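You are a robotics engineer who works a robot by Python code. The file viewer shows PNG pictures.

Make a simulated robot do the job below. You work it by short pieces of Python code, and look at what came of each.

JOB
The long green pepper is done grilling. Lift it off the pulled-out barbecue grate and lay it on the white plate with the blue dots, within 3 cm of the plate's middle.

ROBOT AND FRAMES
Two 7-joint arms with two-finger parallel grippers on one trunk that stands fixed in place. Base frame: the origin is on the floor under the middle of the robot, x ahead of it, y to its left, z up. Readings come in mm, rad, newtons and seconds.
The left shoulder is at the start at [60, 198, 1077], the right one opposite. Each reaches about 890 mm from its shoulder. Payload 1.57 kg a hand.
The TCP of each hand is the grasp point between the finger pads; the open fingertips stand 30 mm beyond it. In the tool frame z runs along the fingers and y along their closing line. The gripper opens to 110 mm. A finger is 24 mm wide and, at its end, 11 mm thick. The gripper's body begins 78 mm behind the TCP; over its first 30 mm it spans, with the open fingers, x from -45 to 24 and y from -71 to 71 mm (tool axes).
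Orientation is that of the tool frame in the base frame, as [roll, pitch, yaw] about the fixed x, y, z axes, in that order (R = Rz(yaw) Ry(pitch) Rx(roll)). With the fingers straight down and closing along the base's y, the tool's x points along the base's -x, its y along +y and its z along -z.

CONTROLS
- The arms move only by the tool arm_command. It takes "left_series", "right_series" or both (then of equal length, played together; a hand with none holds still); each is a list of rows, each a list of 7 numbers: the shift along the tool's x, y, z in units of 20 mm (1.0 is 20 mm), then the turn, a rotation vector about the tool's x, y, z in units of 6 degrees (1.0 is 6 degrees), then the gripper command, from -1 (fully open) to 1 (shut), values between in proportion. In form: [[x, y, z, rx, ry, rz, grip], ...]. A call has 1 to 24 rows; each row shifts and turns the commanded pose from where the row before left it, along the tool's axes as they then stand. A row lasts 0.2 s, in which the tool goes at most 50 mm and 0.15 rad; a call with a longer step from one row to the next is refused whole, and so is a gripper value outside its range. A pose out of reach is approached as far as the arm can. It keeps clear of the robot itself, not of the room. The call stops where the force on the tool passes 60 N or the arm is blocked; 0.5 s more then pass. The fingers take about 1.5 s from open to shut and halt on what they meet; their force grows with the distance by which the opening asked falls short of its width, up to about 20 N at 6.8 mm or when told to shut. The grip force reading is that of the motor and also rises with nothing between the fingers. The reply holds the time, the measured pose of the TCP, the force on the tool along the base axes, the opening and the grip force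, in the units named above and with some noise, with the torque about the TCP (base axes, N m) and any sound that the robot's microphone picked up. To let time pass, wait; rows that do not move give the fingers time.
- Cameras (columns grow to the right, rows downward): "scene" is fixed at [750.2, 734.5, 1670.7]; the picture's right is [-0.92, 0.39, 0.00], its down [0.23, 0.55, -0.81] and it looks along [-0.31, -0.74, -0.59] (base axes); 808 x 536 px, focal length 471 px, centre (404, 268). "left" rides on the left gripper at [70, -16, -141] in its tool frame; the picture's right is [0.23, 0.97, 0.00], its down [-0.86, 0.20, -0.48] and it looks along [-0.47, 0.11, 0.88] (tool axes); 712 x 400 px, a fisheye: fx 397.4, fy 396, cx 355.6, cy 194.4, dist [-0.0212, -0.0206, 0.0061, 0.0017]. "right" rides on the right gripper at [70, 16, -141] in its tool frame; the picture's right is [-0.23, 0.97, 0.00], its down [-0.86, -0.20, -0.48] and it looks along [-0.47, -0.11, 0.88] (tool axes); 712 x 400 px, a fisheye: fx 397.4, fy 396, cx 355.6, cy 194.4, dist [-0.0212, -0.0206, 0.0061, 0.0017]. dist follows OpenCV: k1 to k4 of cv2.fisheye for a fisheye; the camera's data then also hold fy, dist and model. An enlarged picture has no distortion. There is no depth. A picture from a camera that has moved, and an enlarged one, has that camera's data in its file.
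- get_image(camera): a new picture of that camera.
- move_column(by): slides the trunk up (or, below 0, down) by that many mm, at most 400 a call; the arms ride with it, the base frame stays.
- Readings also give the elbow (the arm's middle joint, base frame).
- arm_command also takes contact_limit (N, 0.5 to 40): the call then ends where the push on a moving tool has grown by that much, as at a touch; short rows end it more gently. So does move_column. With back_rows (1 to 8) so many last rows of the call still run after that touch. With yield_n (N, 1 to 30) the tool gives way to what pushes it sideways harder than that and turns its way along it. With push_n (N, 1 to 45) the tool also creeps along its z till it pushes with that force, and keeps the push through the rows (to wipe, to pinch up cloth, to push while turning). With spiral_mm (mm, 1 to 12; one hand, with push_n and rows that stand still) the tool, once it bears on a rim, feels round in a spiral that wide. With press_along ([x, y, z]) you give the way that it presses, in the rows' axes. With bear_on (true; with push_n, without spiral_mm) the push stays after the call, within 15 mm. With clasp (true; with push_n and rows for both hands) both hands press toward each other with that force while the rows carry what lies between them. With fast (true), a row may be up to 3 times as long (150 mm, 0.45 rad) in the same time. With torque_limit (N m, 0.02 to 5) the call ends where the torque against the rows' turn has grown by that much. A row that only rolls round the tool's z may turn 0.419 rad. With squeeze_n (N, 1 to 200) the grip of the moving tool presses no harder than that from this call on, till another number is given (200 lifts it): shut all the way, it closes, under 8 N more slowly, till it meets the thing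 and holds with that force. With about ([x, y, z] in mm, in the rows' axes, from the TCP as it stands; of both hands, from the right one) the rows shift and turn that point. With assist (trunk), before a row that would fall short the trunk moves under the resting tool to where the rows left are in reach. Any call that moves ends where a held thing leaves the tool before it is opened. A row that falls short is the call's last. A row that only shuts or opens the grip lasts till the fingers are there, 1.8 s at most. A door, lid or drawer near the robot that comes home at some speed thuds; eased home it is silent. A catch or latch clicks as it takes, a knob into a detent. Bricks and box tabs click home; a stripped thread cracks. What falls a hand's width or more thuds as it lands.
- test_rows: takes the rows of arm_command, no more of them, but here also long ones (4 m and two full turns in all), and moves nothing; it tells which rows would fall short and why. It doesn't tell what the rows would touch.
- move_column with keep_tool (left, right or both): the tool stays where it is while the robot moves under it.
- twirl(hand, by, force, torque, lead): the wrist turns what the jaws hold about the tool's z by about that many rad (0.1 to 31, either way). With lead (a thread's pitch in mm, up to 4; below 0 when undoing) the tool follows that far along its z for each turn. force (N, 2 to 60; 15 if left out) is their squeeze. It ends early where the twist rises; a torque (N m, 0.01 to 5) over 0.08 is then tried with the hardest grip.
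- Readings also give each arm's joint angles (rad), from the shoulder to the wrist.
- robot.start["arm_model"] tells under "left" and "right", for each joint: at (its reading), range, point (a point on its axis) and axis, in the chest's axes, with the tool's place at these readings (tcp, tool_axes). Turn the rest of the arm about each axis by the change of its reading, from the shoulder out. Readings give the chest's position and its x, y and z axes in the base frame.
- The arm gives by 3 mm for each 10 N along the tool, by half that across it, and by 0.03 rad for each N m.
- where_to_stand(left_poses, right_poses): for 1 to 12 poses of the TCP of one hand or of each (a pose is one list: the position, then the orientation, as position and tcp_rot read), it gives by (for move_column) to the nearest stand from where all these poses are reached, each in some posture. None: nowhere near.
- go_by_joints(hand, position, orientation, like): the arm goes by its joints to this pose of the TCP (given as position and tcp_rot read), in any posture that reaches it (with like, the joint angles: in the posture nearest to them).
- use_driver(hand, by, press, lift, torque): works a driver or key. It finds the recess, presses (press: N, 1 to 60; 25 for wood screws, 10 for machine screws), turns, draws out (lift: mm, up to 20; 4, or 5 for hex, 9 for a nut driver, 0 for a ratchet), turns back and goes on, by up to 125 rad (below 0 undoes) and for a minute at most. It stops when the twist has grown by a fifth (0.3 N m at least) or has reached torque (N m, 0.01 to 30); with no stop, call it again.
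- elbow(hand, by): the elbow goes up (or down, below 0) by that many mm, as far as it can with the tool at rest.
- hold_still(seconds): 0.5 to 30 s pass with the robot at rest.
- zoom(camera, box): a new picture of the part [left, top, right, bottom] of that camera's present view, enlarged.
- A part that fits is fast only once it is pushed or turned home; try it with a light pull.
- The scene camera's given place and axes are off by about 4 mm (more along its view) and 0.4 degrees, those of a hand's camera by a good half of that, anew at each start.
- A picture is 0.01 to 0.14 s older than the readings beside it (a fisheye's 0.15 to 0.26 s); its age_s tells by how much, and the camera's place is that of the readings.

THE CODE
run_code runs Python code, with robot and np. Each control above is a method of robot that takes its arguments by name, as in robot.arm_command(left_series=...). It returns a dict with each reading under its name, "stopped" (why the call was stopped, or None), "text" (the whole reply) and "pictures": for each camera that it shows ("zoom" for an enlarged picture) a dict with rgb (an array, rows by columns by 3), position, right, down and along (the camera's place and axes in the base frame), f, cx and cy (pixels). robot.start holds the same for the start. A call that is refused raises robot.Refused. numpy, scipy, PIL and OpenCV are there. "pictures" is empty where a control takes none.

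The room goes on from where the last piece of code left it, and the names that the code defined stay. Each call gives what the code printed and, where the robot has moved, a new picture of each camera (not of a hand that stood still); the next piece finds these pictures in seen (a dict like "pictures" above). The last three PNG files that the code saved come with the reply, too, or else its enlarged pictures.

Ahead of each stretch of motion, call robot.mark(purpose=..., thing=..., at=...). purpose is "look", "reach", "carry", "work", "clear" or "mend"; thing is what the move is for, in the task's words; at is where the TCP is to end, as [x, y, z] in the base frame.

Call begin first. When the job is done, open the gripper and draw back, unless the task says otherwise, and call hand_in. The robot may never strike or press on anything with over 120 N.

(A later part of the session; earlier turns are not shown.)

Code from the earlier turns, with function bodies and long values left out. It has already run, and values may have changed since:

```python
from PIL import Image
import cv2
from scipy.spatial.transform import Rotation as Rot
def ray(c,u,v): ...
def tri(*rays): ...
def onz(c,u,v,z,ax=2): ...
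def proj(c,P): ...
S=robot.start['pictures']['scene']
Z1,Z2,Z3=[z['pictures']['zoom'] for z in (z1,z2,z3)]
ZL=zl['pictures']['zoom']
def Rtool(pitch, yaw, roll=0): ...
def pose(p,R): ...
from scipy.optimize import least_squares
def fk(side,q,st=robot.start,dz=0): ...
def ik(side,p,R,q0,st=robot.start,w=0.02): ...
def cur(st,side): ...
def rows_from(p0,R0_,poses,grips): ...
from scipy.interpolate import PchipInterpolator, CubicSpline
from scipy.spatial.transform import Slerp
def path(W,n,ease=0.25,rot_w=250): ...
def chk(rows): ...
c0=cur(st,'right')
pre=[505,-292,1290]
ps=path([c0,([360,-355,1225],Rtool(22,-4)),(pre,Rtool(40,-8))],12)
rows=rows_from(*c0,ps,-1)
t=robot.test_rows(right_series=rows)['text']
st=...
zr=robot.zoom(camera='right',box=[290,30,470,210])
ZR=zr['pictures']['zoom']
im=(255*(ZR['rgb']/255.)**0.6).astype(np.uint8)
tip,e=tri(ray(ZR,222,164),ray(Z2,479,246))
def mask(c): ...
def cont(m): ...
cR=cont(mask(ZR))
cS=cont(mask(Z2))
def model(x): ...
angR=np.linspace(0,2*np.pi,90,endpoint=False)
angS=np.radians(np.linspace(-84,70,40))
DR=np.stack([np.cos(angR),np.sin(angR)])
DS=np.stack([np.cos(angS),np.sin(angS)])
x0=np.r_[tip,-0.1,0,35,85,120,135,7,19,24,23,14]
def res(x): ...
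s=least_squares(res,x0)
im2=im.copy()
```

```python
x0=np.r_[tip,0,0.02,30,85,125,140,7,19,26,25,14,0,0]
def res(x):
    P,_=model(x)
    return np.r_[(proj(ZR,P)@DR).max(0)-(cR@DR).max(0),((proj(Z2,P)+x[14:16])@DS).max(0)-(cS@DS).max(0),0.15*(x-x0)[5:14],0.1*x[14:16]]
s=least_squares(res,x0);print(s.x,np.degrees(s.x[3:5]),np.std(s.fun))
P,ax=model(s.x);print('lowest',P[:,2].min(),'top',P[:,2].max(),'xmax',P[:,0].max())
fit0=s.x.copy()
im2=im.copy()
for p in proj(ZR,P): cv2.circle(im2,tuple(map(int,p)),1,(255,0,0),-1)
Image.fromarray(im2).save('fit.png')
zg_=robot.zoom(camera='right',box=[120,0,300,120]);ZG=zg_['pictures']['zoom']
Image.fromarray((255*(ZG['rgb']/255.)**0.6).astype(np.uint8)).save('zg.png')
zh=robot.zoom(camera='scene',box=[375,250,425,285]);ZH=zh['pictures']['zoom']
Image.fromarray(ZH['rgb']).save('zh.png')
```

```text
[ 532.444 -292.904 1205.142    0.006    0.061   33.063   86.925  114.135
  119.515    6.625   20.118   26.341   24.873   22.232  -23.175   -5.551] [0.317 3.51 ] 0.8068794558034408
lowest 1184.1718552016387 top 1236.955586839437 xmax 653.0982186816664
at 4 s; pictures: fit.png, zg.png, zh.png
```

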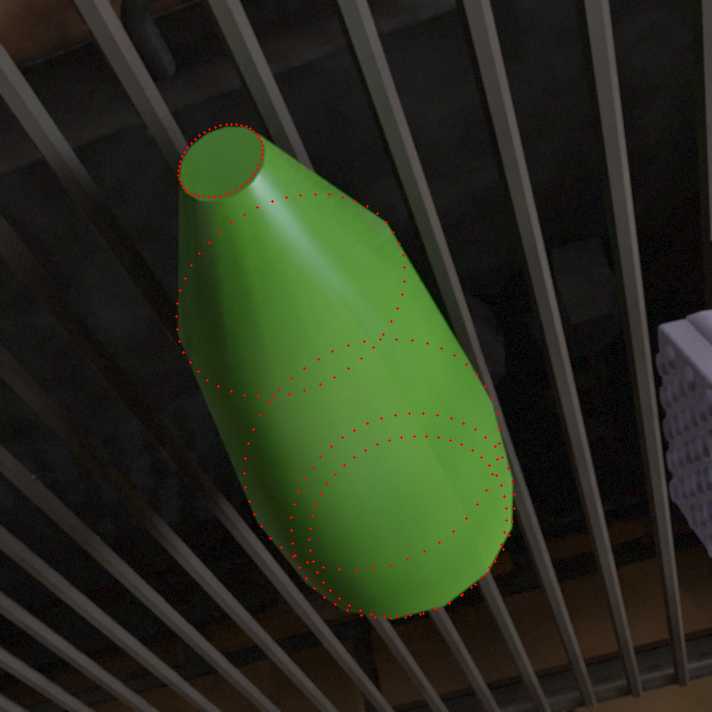

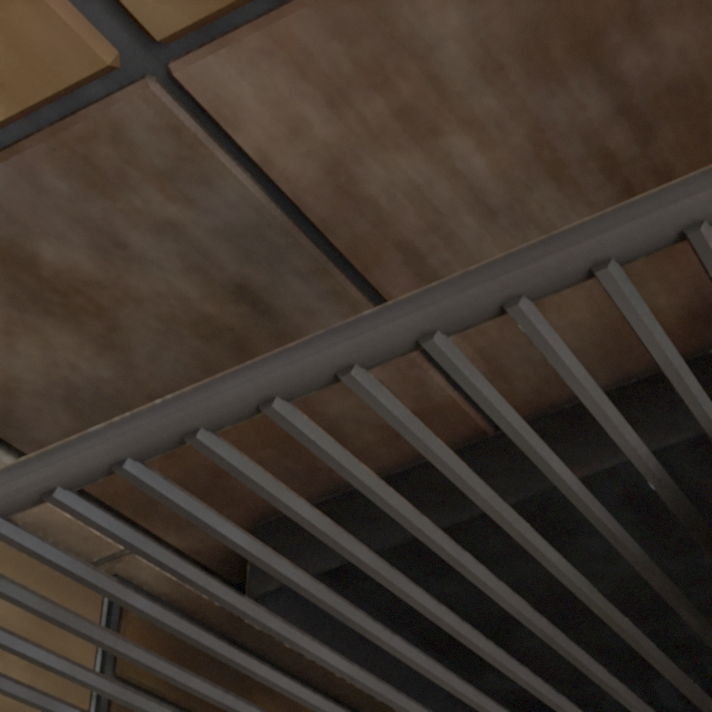

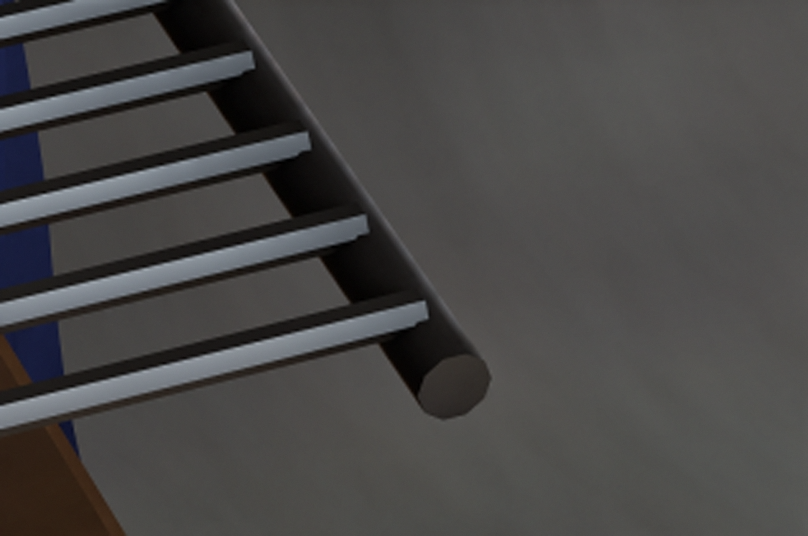

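```python
def g_of(w): return 1-2*w/110
c0=cur(st,'right');G=[601,-292.5,1219]
ps=path([c0,([570,-292.5,1254],Rtool(40,0)),(G,Rtool(40,0))],8,ease=0.35)
rows=rows_from(*c0,ps,[g_of(w) for w in np.linspace(104,80,8)]);chk(rows)
t=robot.test_rows(right_series=rows)['text'];print(t)
if t.startswith('every row'):
    robot.mark(purpose='reach',thing='long green pepper',at=G)
    st=robot.arm_command(right_series=rows);print(st['text'])
```

```text
max step mm 22.381489999321968 rad 0.044486394356541385
every row is in reach
time_s: 5.5
left_position: [431.4, 198.2, 1088.7]
left_tcp_rot: [3.141, 0.002, 3.141]
left_ft_force: [0.4, 0.0, 0.5]
left_wrist_torque: [-0.02, -0.02, 0.02]
left_grip_width: 109.9
left_grasp_force: 0.0
left_joint angles: [-0.244, 0.061, -0.019, 1.822, -0.347, 1.353, 0.318]
left_elbow: [115.4, 288.6, 1373.3]
right_position: [599.9, -294.0, 1218.0]
right_tcp_rot: [-3.141, 0.689, -3.138]
right_ft_force: [0.4, -0.6, 0.2]
right_wrist_torque: [0.01, -0.01, 0.03]
right_grip_width: 79.5
right_grasp_force: 0.0
right_joint angles: [1.086, 0.185, 1.302, 1.513, -0.672, 0.977, 0.236]
right_elbow: [118.0, -339.6, 1345.9]
right joints allow a turn about the tool's z of: [2.793, -3.491]
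trunk travel left (down, up): [-525.0, 65.0]
chest position: [-2.6, -0.4, 1077.7]
chest axes: [[1.0, 0.0001, 0.0032], [-0.0001, 1.0, 0.0002], [-0.0032, -0.0002, 1.0]]
at 6 s; pictures: scene, right
```

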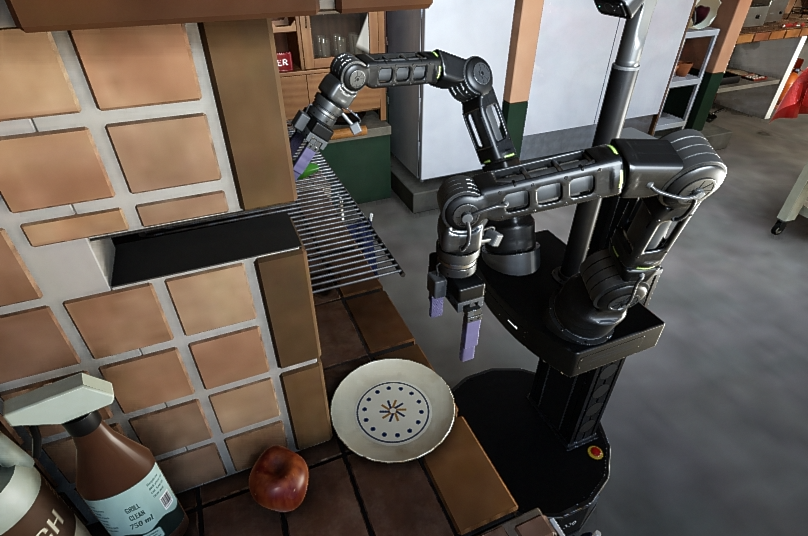

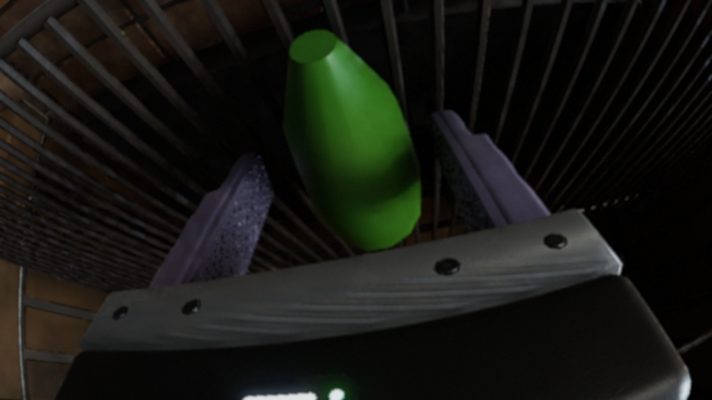

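```python
R2=seen['right']
print('tip',tri(ray(R2,312,46),ray(ZR,222,164),ray(Z2,479,246)), proj(R2,fit0[:3]))
robot.mark(purpose='reach',thing='long green pepper',at=G)
st=robot.arm_command(right_series=[[0,0,0,0,0,0,1]],squeeze_n=11);print(st['text'])
st_grasp=st
```

```text
tip (array([ 535.464, -294.338, 1204.292]), [1.8703986390014369, 1.3443203037728892, 2.993018658982673]) [[315.161  46.361]]
time_s: 7.6
left_position: [431.5, 198.1, 1088.7]
left_tcp_rot: [3.141, 0.002, 3.141]
left_ft_force: [-0.2, -0.3, 0.7]
left_mean force: [-0.03, 0.1, 0.0]
left_wrist_torque: [0.0, -0.01, 0.0]
left_grip_width: 109.9
left_grasp_force: 0.1
left_joint angles: [-0.244, 0.061, -0.019, 1.822, -0.347, 1.354, 0.318]
left_elbow: [113.0, 289.4, 1367.4]
right_position: [598.1, -294.5, 1217.6]
right_tcp_rot: [-3.142, 0.698, -3.141]
right_ft_force: [1.2, -0.3, 0.2]
right_mean force: [-0.12, 0.0, 0.07]
right_wrist_torque: [-0.05, -0.04, 0.01]
right_grip_width: 47.9
right_grasp_force: 9.0
right_joint angles: [1.11, 0.168, 1.311, 1.527, -0.651, 0.956, 0.227]
right_elbow: [117.9, -339.6, 1347.5]
right joints allow a turn about the tool's z of: [2.793, -3.491]
trunk travel left (down, up): [-525.0, 65.0]
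chest position: [-2.6, -0.4, 1077.8]
chest axes: [[1.0, 0.0, 0.0032], [0.0, 1.0, 0.0003], [-0.0032, -0.0003, 1.0]]
at 8 s; pictures: scene, right
```

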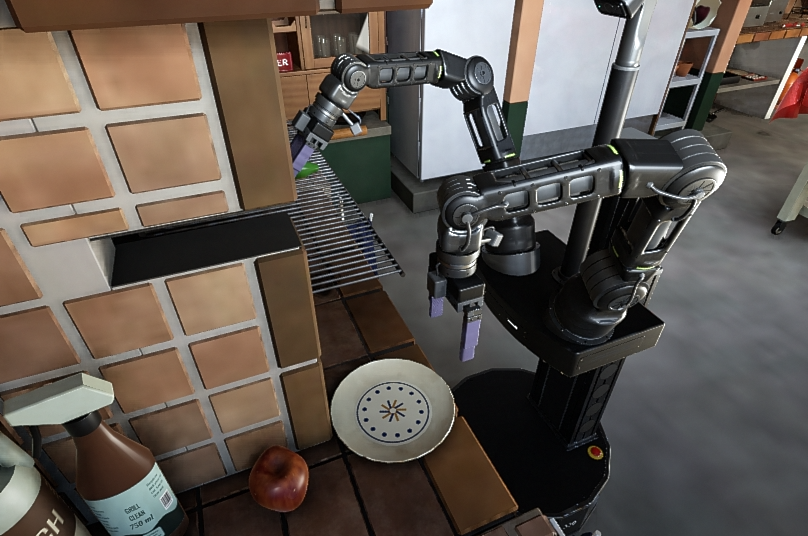

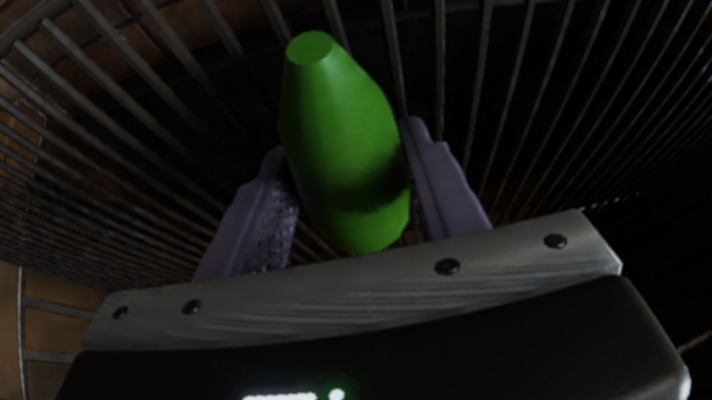

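```python
R3=seen['right']
c0=cur(st,'right');A=[525,-170,1272]
ps=path([c0,([590,-292,1256],Rtool(40,0)),([560,-255,1272],Rtool(40,0)),(A,Rtool(40,0))],12,ease=0.3)
rows=rows_from(*c0,ps,1);chk(rows)
l0=cur(st,'left')
pl=path([l0,([300,470,1090],Rtool(0,0))],12,ease=0.3)
lrows=rows_from(*l0,pl,-1);chk(lrows)
t=robot.test_rows(right_series=rows,left_series=lrows)['text'];print(t)
if t.startswith('every row'):
    robot.mark(purpose='carry',thing='long green pepper',at=A)
    st=robot.arm_command(right_series=rows,left_series=lrows);print(st['text'])
    u,v=proj(S,st['right_position'])[0]
    zp=robot.zoom(camera='scene',box=[int(u-65),int(v-40),int(u+65),int(v+45)]);ZP=zp['pictures']['zoom']
```

```text
max step mm 23.818214882001318 rad 0.00034886972244724626
max step mm 35.7669906886565 rad 0.00025677916633179236
every row is in reach
time_s: 11.1
left_position: [300.7, 469.9, 1088.1]
left_tcp_rot: [3.141, 0.002, 3.141]
left_ft_force: [0.6, 0.7, -0.4]
left_wrist_torque: [0.0, -0.02, 0.0]
left_grip_width: 109.9
left_grasp_force: 0.1
left_joint angles: [0.042, -0.274, -0.44, 1.852, -0.435, 1.388, -0.429]
left_elbow: [6.9, 317.5, 1358.6]
right_position: [526.1, -169.5, 1272.2]
right_tcp_rot: [-3.136, 0.689, -3.138]
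right_ft_force: [0.7, 0.8, -2.4]
right_wrist_torque: [0.01, -0.03, -0.04]
right_grip_width: 47.6
right_grasp_force: 9.3
right_joint angles: [1.089, -0.318, 1.257, 1.62, -0.152, 0.997, 0.166]
right_elbow: [50.5, -215.2, 1386.7]
left joints allow a turn about the tool's z of: [2.618, -3.491]
right joints allow a turn about the tool's z of: [3.491, -3.316]
trunk travel left (down, up): [-525.0, 65.0]
chest position: [-4.3, 1.2, 1078.3]
chest axes: [[1.0, 0.0, 0.0037], [0.0, 1.0, -0.0005], [-0.0037, 0.0005, 1.0]]
at 11 s; pictures: scene, right, left, 095_zoom.png
```

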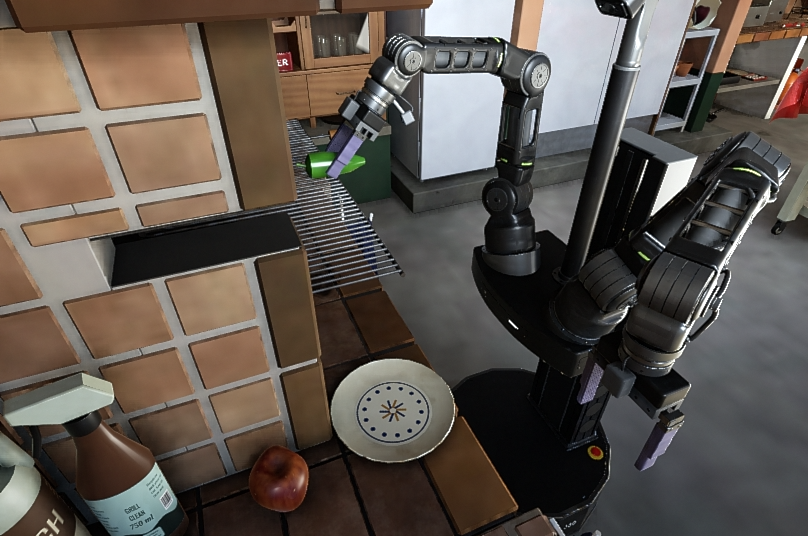

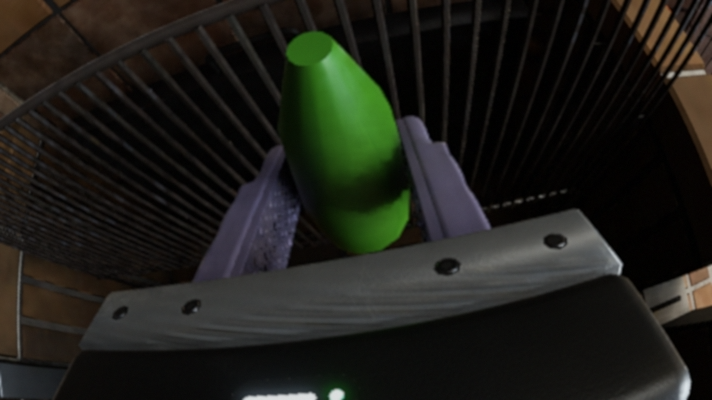

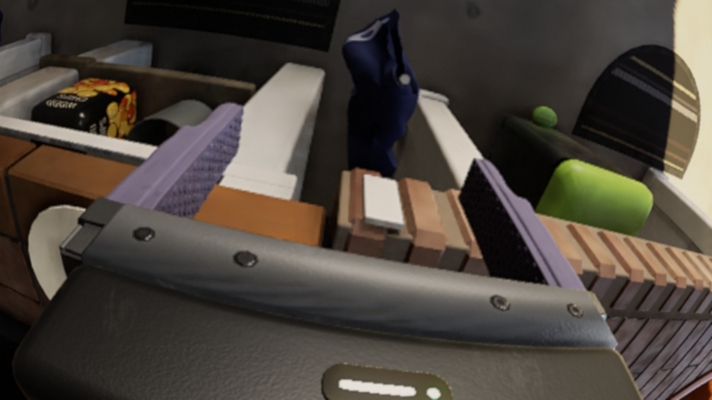

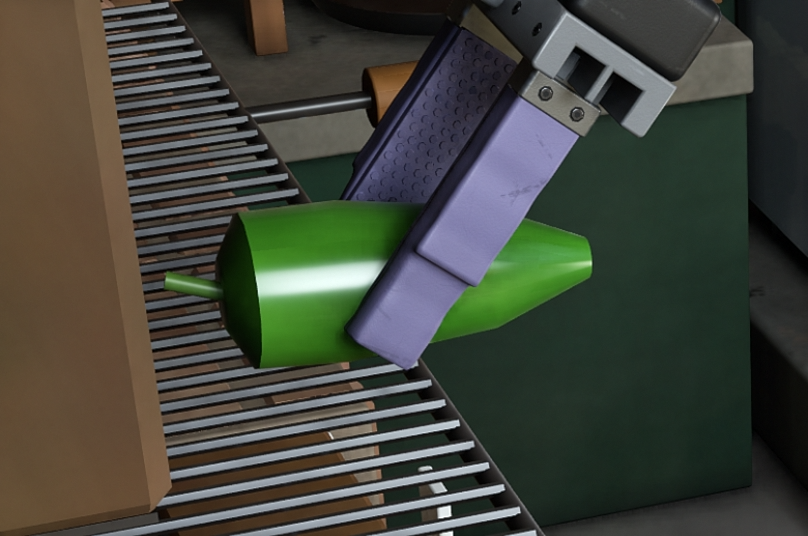

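```python
c0=cur(st,'right')
for nm,p in [('tip',(590,256)),('base',(220,290)),('stem',(165,281))]:
    print(nm,onz(ZP,*p,c0[0][1],1)-c0[0])
H=[545,233,1030];Rp=Rtool(40,0)
ps=path([c0,([510,70,1268],Rp),([503,175,1258],Rp),([505,232,1205],Rp),([525,238,1110],Rp),(H,Rp)],21,ease=0.22)
rows=rows_from(*c0,ps,1);chk(rows)
t=robot.test_rows(right_series=rows)['text'];print(t)
if t.startswith('every row'):
    robot.mark(purpose='carry',thing='long green pepper',at=H)
    st=robot.arm_command(right_series=rows);print(st['text'])
    zq=robot.zoom(camera='scene',box=[300,300,500,480]);ZQ=zq['pictures']['zoom']
    zr2=robot.zoom(camera='right',box=[190,0,510,260]);ZR2=zr2['pictures']['zoom']
```

```text
tip [-63.999   0.    -10.626]
base [63.374  0.    -1.168]
stem [80.685  0.     4.941]
max step mm 41.01704379525262 rad 0.001546153943798687
every row is in reach
time_s: 16.3
left_position: [300.6, 470.4, 1088.0]
left_tcp_rot: [3.141, 0.002, 3.141]
left_ft_force: [-0.6, 0.4, 0.1]
left_wrist_torque: [-0.01, 0.0, 0.01]
left_grip_width: 109.9
left_grasp_force: 0.1
left_joint angles: [0.042, -0.276, -0.438, 1.852, -0.435, 1.389, -0.428]
left_elbow: [6.8, 316.8, 1357.6]
right_position: [548.1, 234.9, 1031.8]
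right_tcp_rot: [3.137, 0.703, 3.138]
right_ft_force: [-0.8, 0.5, -1.4]
right_wrist_torque: [0.02, -0.03, -0.04]
right_grip_width: 47.6
right_grasp_force: 9.6
right_joint angles: [1.644, -1.251, 2.077, 1.255, 0.309, 0.794, 0.726]
right_elbow: [112.8, 49.0, 1252.7]
right joints allow a turn about the tool's z of: [2.443, -4.014]
trunk travel left (down, up): [-525.0, 65.0]
chest position: [-3.6, 1.4, 1077.8]
chest axes: [[1.0, 0.0, 0.0037], [0.0, 1.0, -0.0015], [-0.0037, 0.0015, 1.0]]
at 16 s; pictures: scene, right, 099_zoom.png, 100_zoom.png
```

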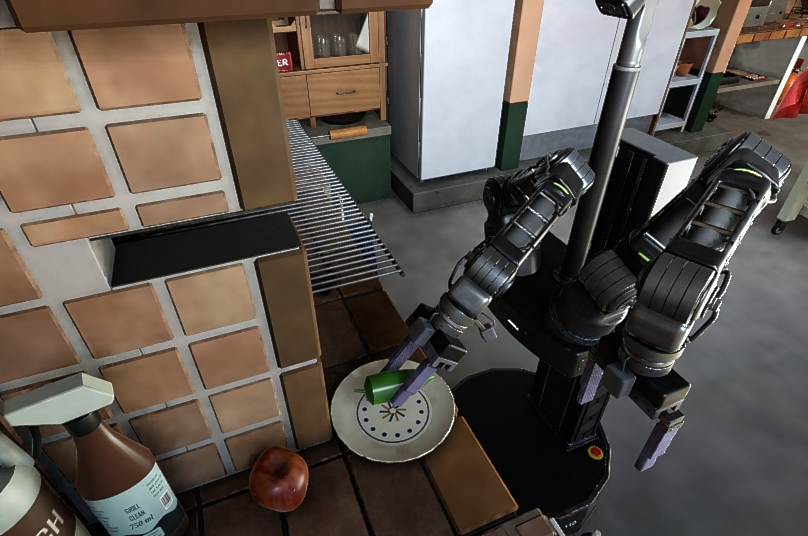

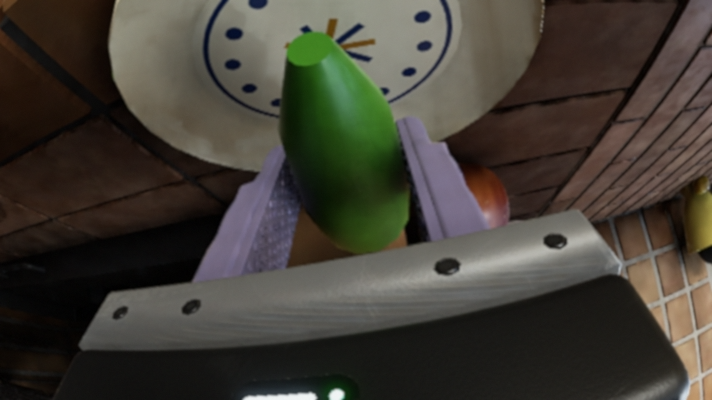

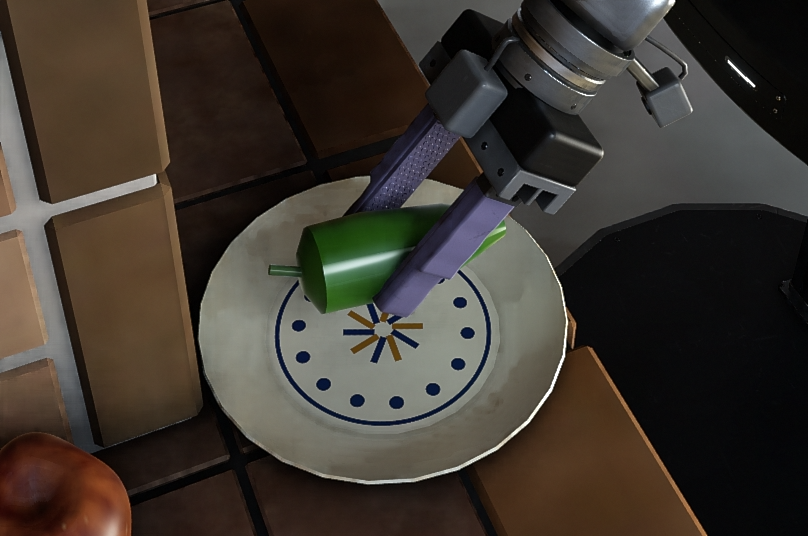

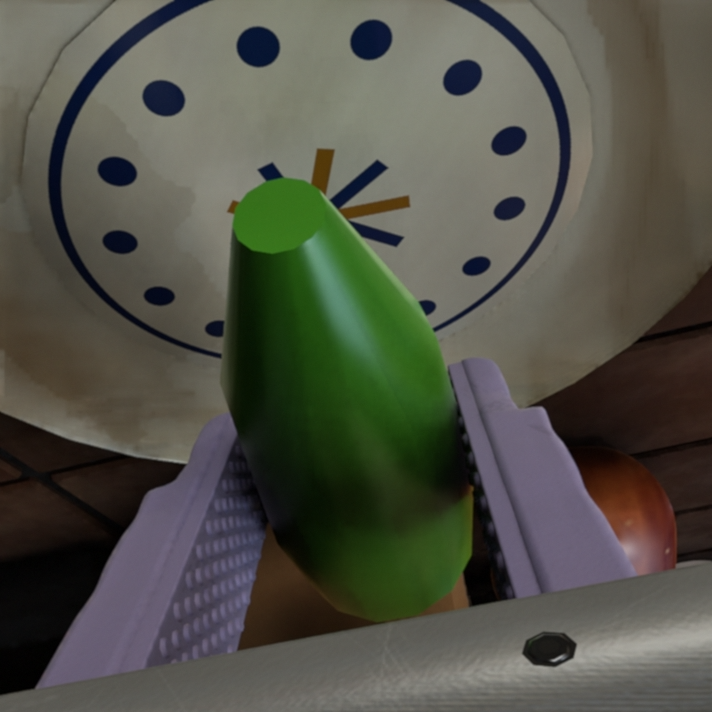

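```python
PC,e=tri(ray(ZR2,316,219),ray(ZL,361,521),ray(ZQ,383,329));print('plate',PC,e)
assert np.linalg.norm(PC-[559.6,232,953])<10
c0=cur(st,'right')
T=np.array([PC[0]-7,PC[1],PC[2]+34.6])
zs_=list(np.linspace(c0[0][2],T[2]+8,9)[1:])+list(T[2]+8-2*np.arange(1,9))
ps=[]
for i,z in enumerate(zs_):
    a=min(1,(i+1)/6);xy=c0[0][:2]*(1-a)+T[:2]*a
    ps.append((np.r_[xy,z],Rp))
rows=rows_from(*c0,ps,1);chk(rows)
t=robot.test_rows(right_series=rows)['text'];print(t,T)
if t.startswith('every row'):
    robot.mark(purpose='carry',thing='long green pepper',at=[float(x) for x in T])
    st=robot.arm_command(right_series=rows,contact_limit=2.5);print(st['text'])
    zq=robot.zoom(camera='scene',box=[300,330,490,480]);ZQ2=zq['pictures']['zoom']
```

```text
plate [558.922 231.048 950.833] [2.5573573913647705, 2.8002820617219517, 2.809442321261247]
max step mm 4.880476147771416 rad 0.006035448688612259
every row is in reach [551.922 231.048 985.433]
time_s: 19.7
left_position: [300.6, 470.4, 1087.9]
left_tcp_rot: [3.141, 0.002, 3.141]
left_ft_force: [-0.7, 0.6, 1.2]
left_wrist_torque: [0.0, 0.01, -0.01]
left_grip_width: 109.9
left_grasp_force: 0.1
left_joint angles: [0.042, -0.276, -0.438, 1.852, -0.435, 1.389, -0.428]
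left_elbow: [6.8, 316.8, 1357.6]
right_position: [550.7, 229.5, 984.3]
right_tcp_rot: [-3.138, 0.697, 3.139]
right_ft_force: [-0.4, 0.4, 1.2]
right_wrist_torque: [-0.02, -0.05, -0.02]
right_grip_width: 47.6
right_grasp_force: 9.1
right_joint angles: [1.656, -1.306, 2.107, 1.311, 0.339, 0.705, 0.728]
right_elbow: [117.1, 60.3, 1239.7]
right joints allow a turn about the tool's z of: [2.443, -4.189]
trunk travel left (down, up): [-525.0, 65.0]
chest position: [-3.7, 1.4, 1077.7]
chest axes: [[1.0, 0.0, 0.0037], [0.0, 1.0, -0.0015], [-0.0037, 0.0015, 1.0]]
stopped in row 14 (right hand): the force on the tool changed by as much as was asked; the commanded pose now lies on the row's line, as far along as the tool got
at 20 s; pictures: scene, right, 104_zoom.png
```

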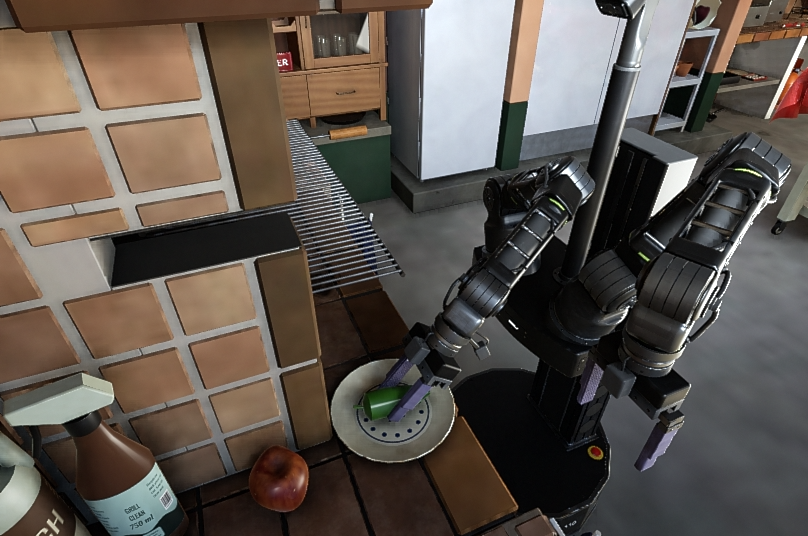

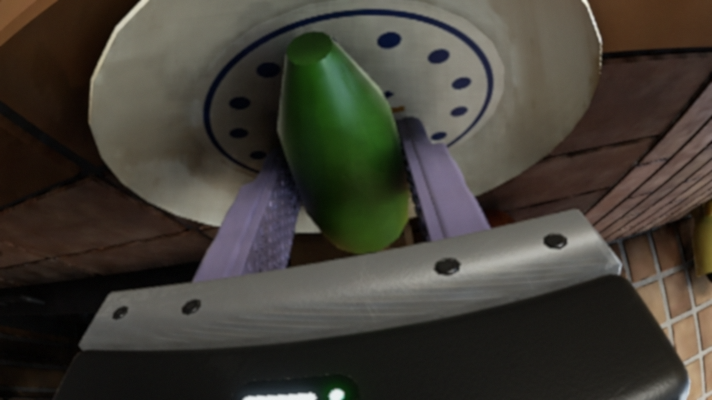

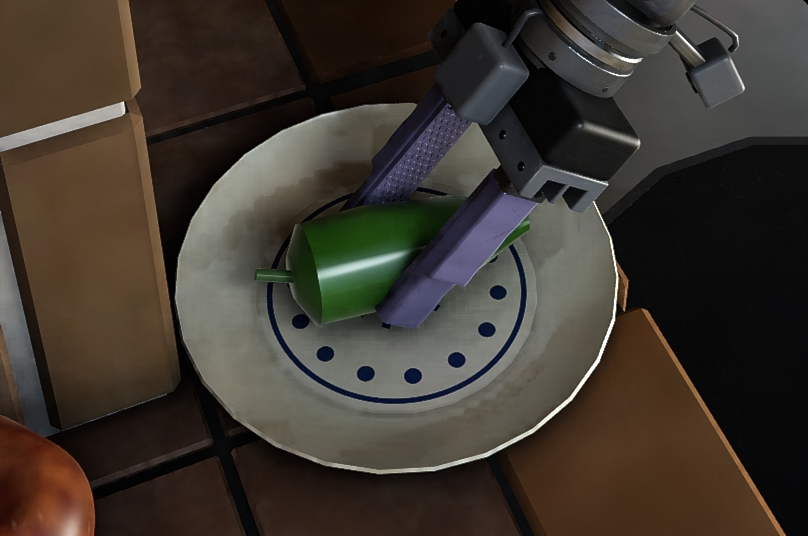

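```python
robot.mark(purpose='clear',thing='long green pepper',at=list(map(float,st['right_position'])))
st=robot.arm_command(right_series=[[0,0,0,0,0,0,g_of(74)]]);print(st['text'])
zq=robot.zoom(camera='scene',box=[300,330,490,480]);ZQ3=zq['pictures']['zoom']
```

```text
time_s: 20.4
left_position: [301.7, 470.0, 1089.5]
left_tcp_rot: [3.141, 0.002, 3.141]
left_ft_force: [-0.6, 0.4, 0.0]
left_mean force: [0.22, -0.25, 0.39]
left_wrist_torque: [0.02, 0.0, 0.06]
left_grip_width: 109.9
left_grasp_force: 0.1
left_joint angles: [0.042, -0.276, -0.438, 1.852, -0.435, 1.389, -0.428]
left_elbow: [6.8, 316.8, 1357.6]
right_position: [550.5, 230.0, 983.9]
right_tcp_rot: [-3.136, 0.697, 3.139]
right_ft_force: [-0.4, -0.2, 0.1]
right_mean force: [0.24, -0.29, 0.17]
right_wrist_torque: [0.01, 0.03, -0.04]
right_grip_width: 73.5
right_grasp_force: 0.0
right_joint angles: [1.655, -1.306, 2.105, 1.314, 0.339, 0.702, 0.728]
right_elbow: [116.2, 57.6, 1236.9]
right joints allow a turn about the tool's z of: [2.443, -4.189]
trunk travel left (down, up): [-525.0, 65.0]
chest position: [-3.7, 1.4, 1077.7]
chest axes: [[1.0, 0.0, 0.0037], [0.0, 1.0, -0.0015], [-0.0037, 0.0015, 1.0]]
at 20 s; pictures: scene, right, 107_zoom.png
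```

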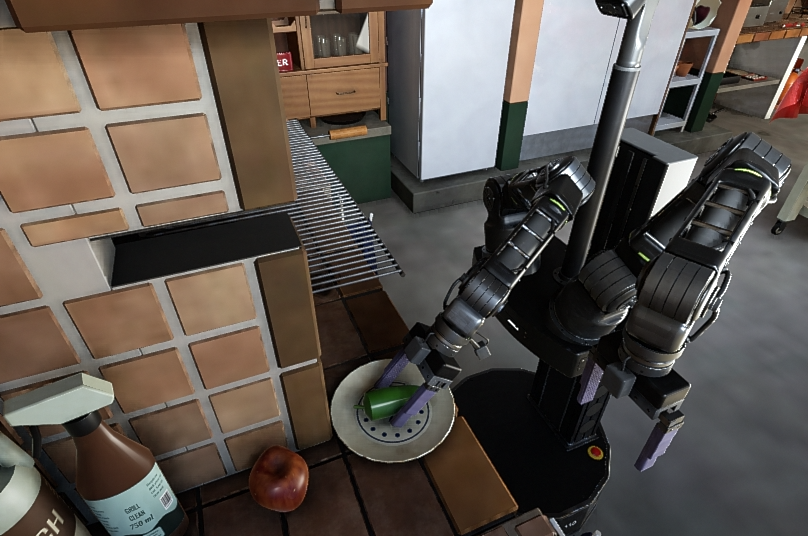

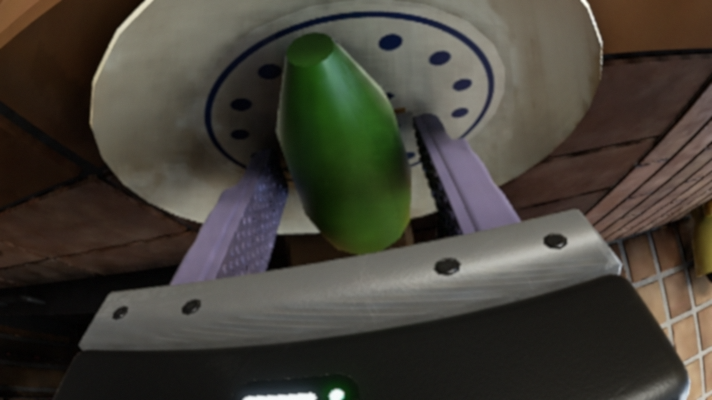

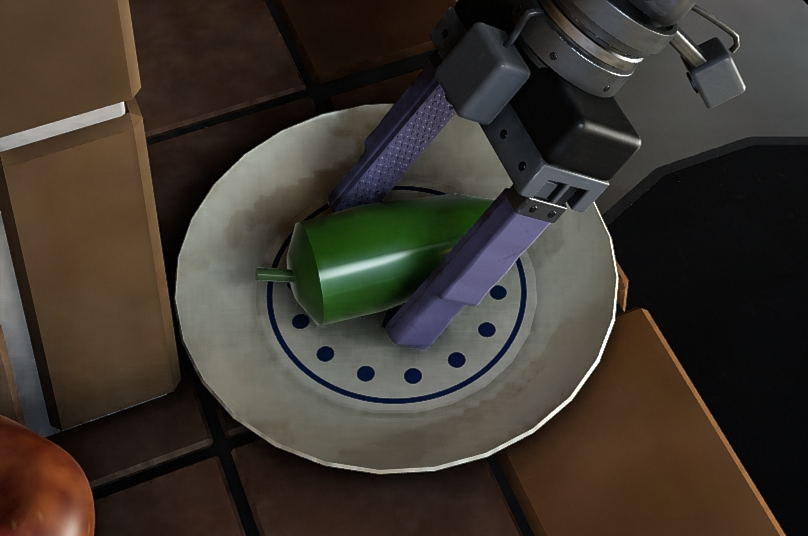

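```python
c0=cur(st,'right');E=c0[0]-150*Rp[:,2]
ps=path([c0,(E,Rp)],8,ease=0.35)
rows=rows_from(*c0,ps,[g_of(w) for w in (74,74,82,92,102,110,110,110)]);chk(rows)
t=robot.test_rows(right_series=rows)['text'];print(t)
if t.startswith('every row'):
    robot.mark(purpose='clear',thing='long green pepper',at=list(map(float,E)))
    st=robot.arm_command(right_series=rows);print(st['text'])
    import time;time.sleep(2)
    ZQ4=robot.zoom(camera='scene',box=[300,330,490,480])['pictures']['zoom']
    ZQ5=robot.zoom(camera='scene',box=[250,100,450,310])['pictures']['zoom']
```

```text
max step mm 28.767123287671307 rad 0.001459405275696263
every row is in reach
time_s: 23.0
left_position: [301.8, 469.9, 1089.4]
left_tcp_rot: [-3.14, 0.002, 3.141]
left_ft_force: [0.1, -0.6, 0.2]
left_wrist_torque: [-0.04, -0.01, -0.04]
left_grip_width: 109.9
left_grasp_force: 0.0
left_joint angles: [0.042, -0.274, -0.438, 1.852, -0.435, 1.391, -0.429]
left_elbow: [6.8, 316.8, 1357.6]
right_position: [456.4, 229.3, 1097.9]
right_tcp_rot: [-3.139, 0.697, -3.131]
right_ft_force: [-0.2, -0.2, -0.3]
right_wrist_torque: [0.01, -0.01, -0.02]
right_grip_width: 109.8
right_grasp_force: 0.2
right_joint angles: [1.497, -0.923, 2.269, 1.435, -0.122, 0.892, 0.997]
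right_elbow: [70.1, -10.0, 1324.9]
right joints allow a turn about the tool's z of: [0.0, -4.189]
trunk travel left (down, up): [-525.0, 65.0]
chest position: [-3.8, 1.3, 1077.4]
chest axes: [[1.0, 0.0, 0.0038], [0.0, 1.0, -0.0014], [-0.0038, 0.0014, 1.0]]
at 23 s; pictures: scene, right, 111_zoom.png, 112_zoom.png
```

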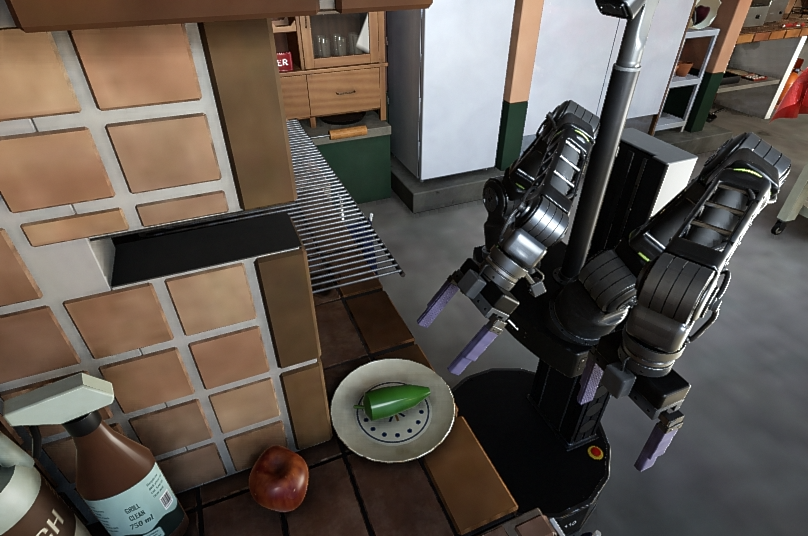

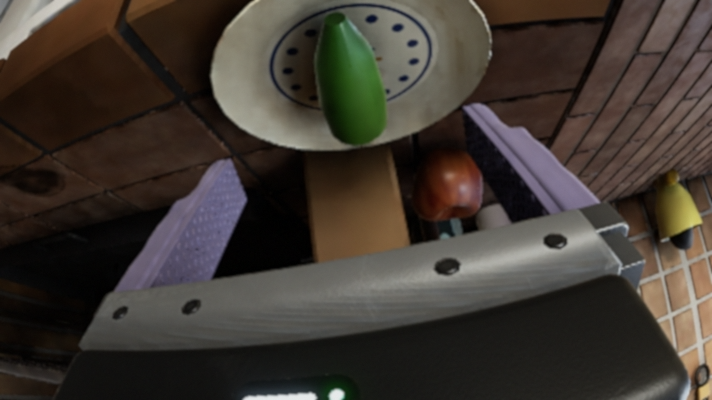

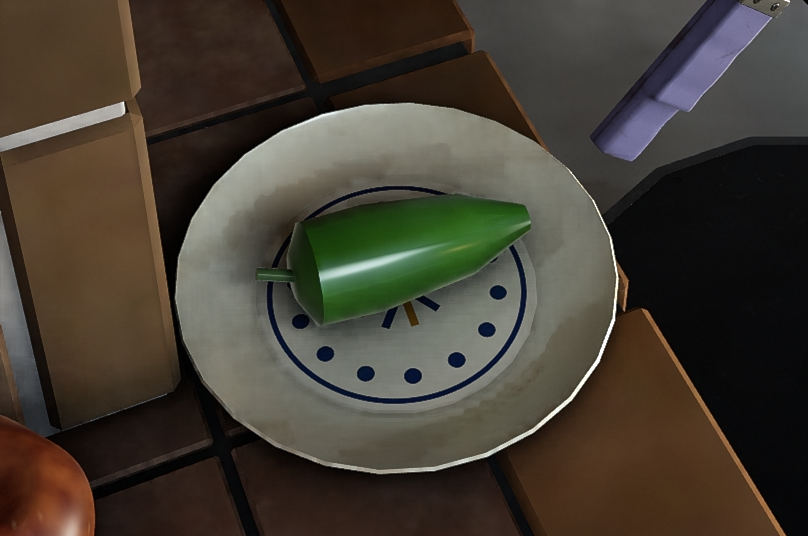

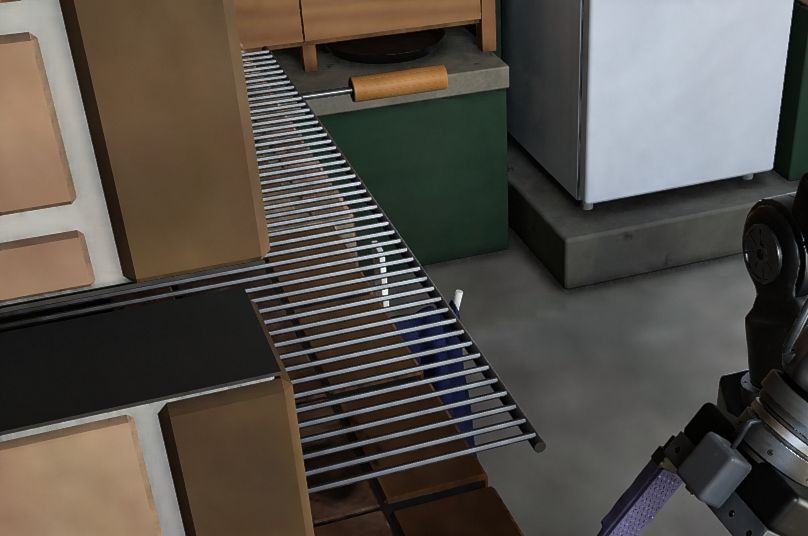

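```python
pc=onz(Z3,397,288,PC[2])
a=onz(ZQ4,527,218,PC[2]+21);b=onz(ZQ4,291,276,PC[2]+29);c=onz(ZQ4,257,274,PC[2]+35)
print(pc,a,b,c)
print('body middle off',np.linalg.norm(((a+b)/2-pc)[:2]),'with stem',np.linalg.norm(((a+c)/2-pc)[:2]))
print('tip by two views',tri(ray(ZQ4,527,218),ray(seen['right'],335,19)))
```

```text
[560.084 228.427 950.833] [487.519 228.861 971.833] [613.508 221.949 979.833] [629.717 218.828 985.833]
body middle off 10.036230977241857 with stem 4.811301232405938
tip by two views (array([487.084, 229.103, 971.116]), [0.67995959865253, 0.6799595986524497])
at 23 s; pictures: none, as the robot has not moved
```

Request:
hand_in()

```text
Handed in.
```

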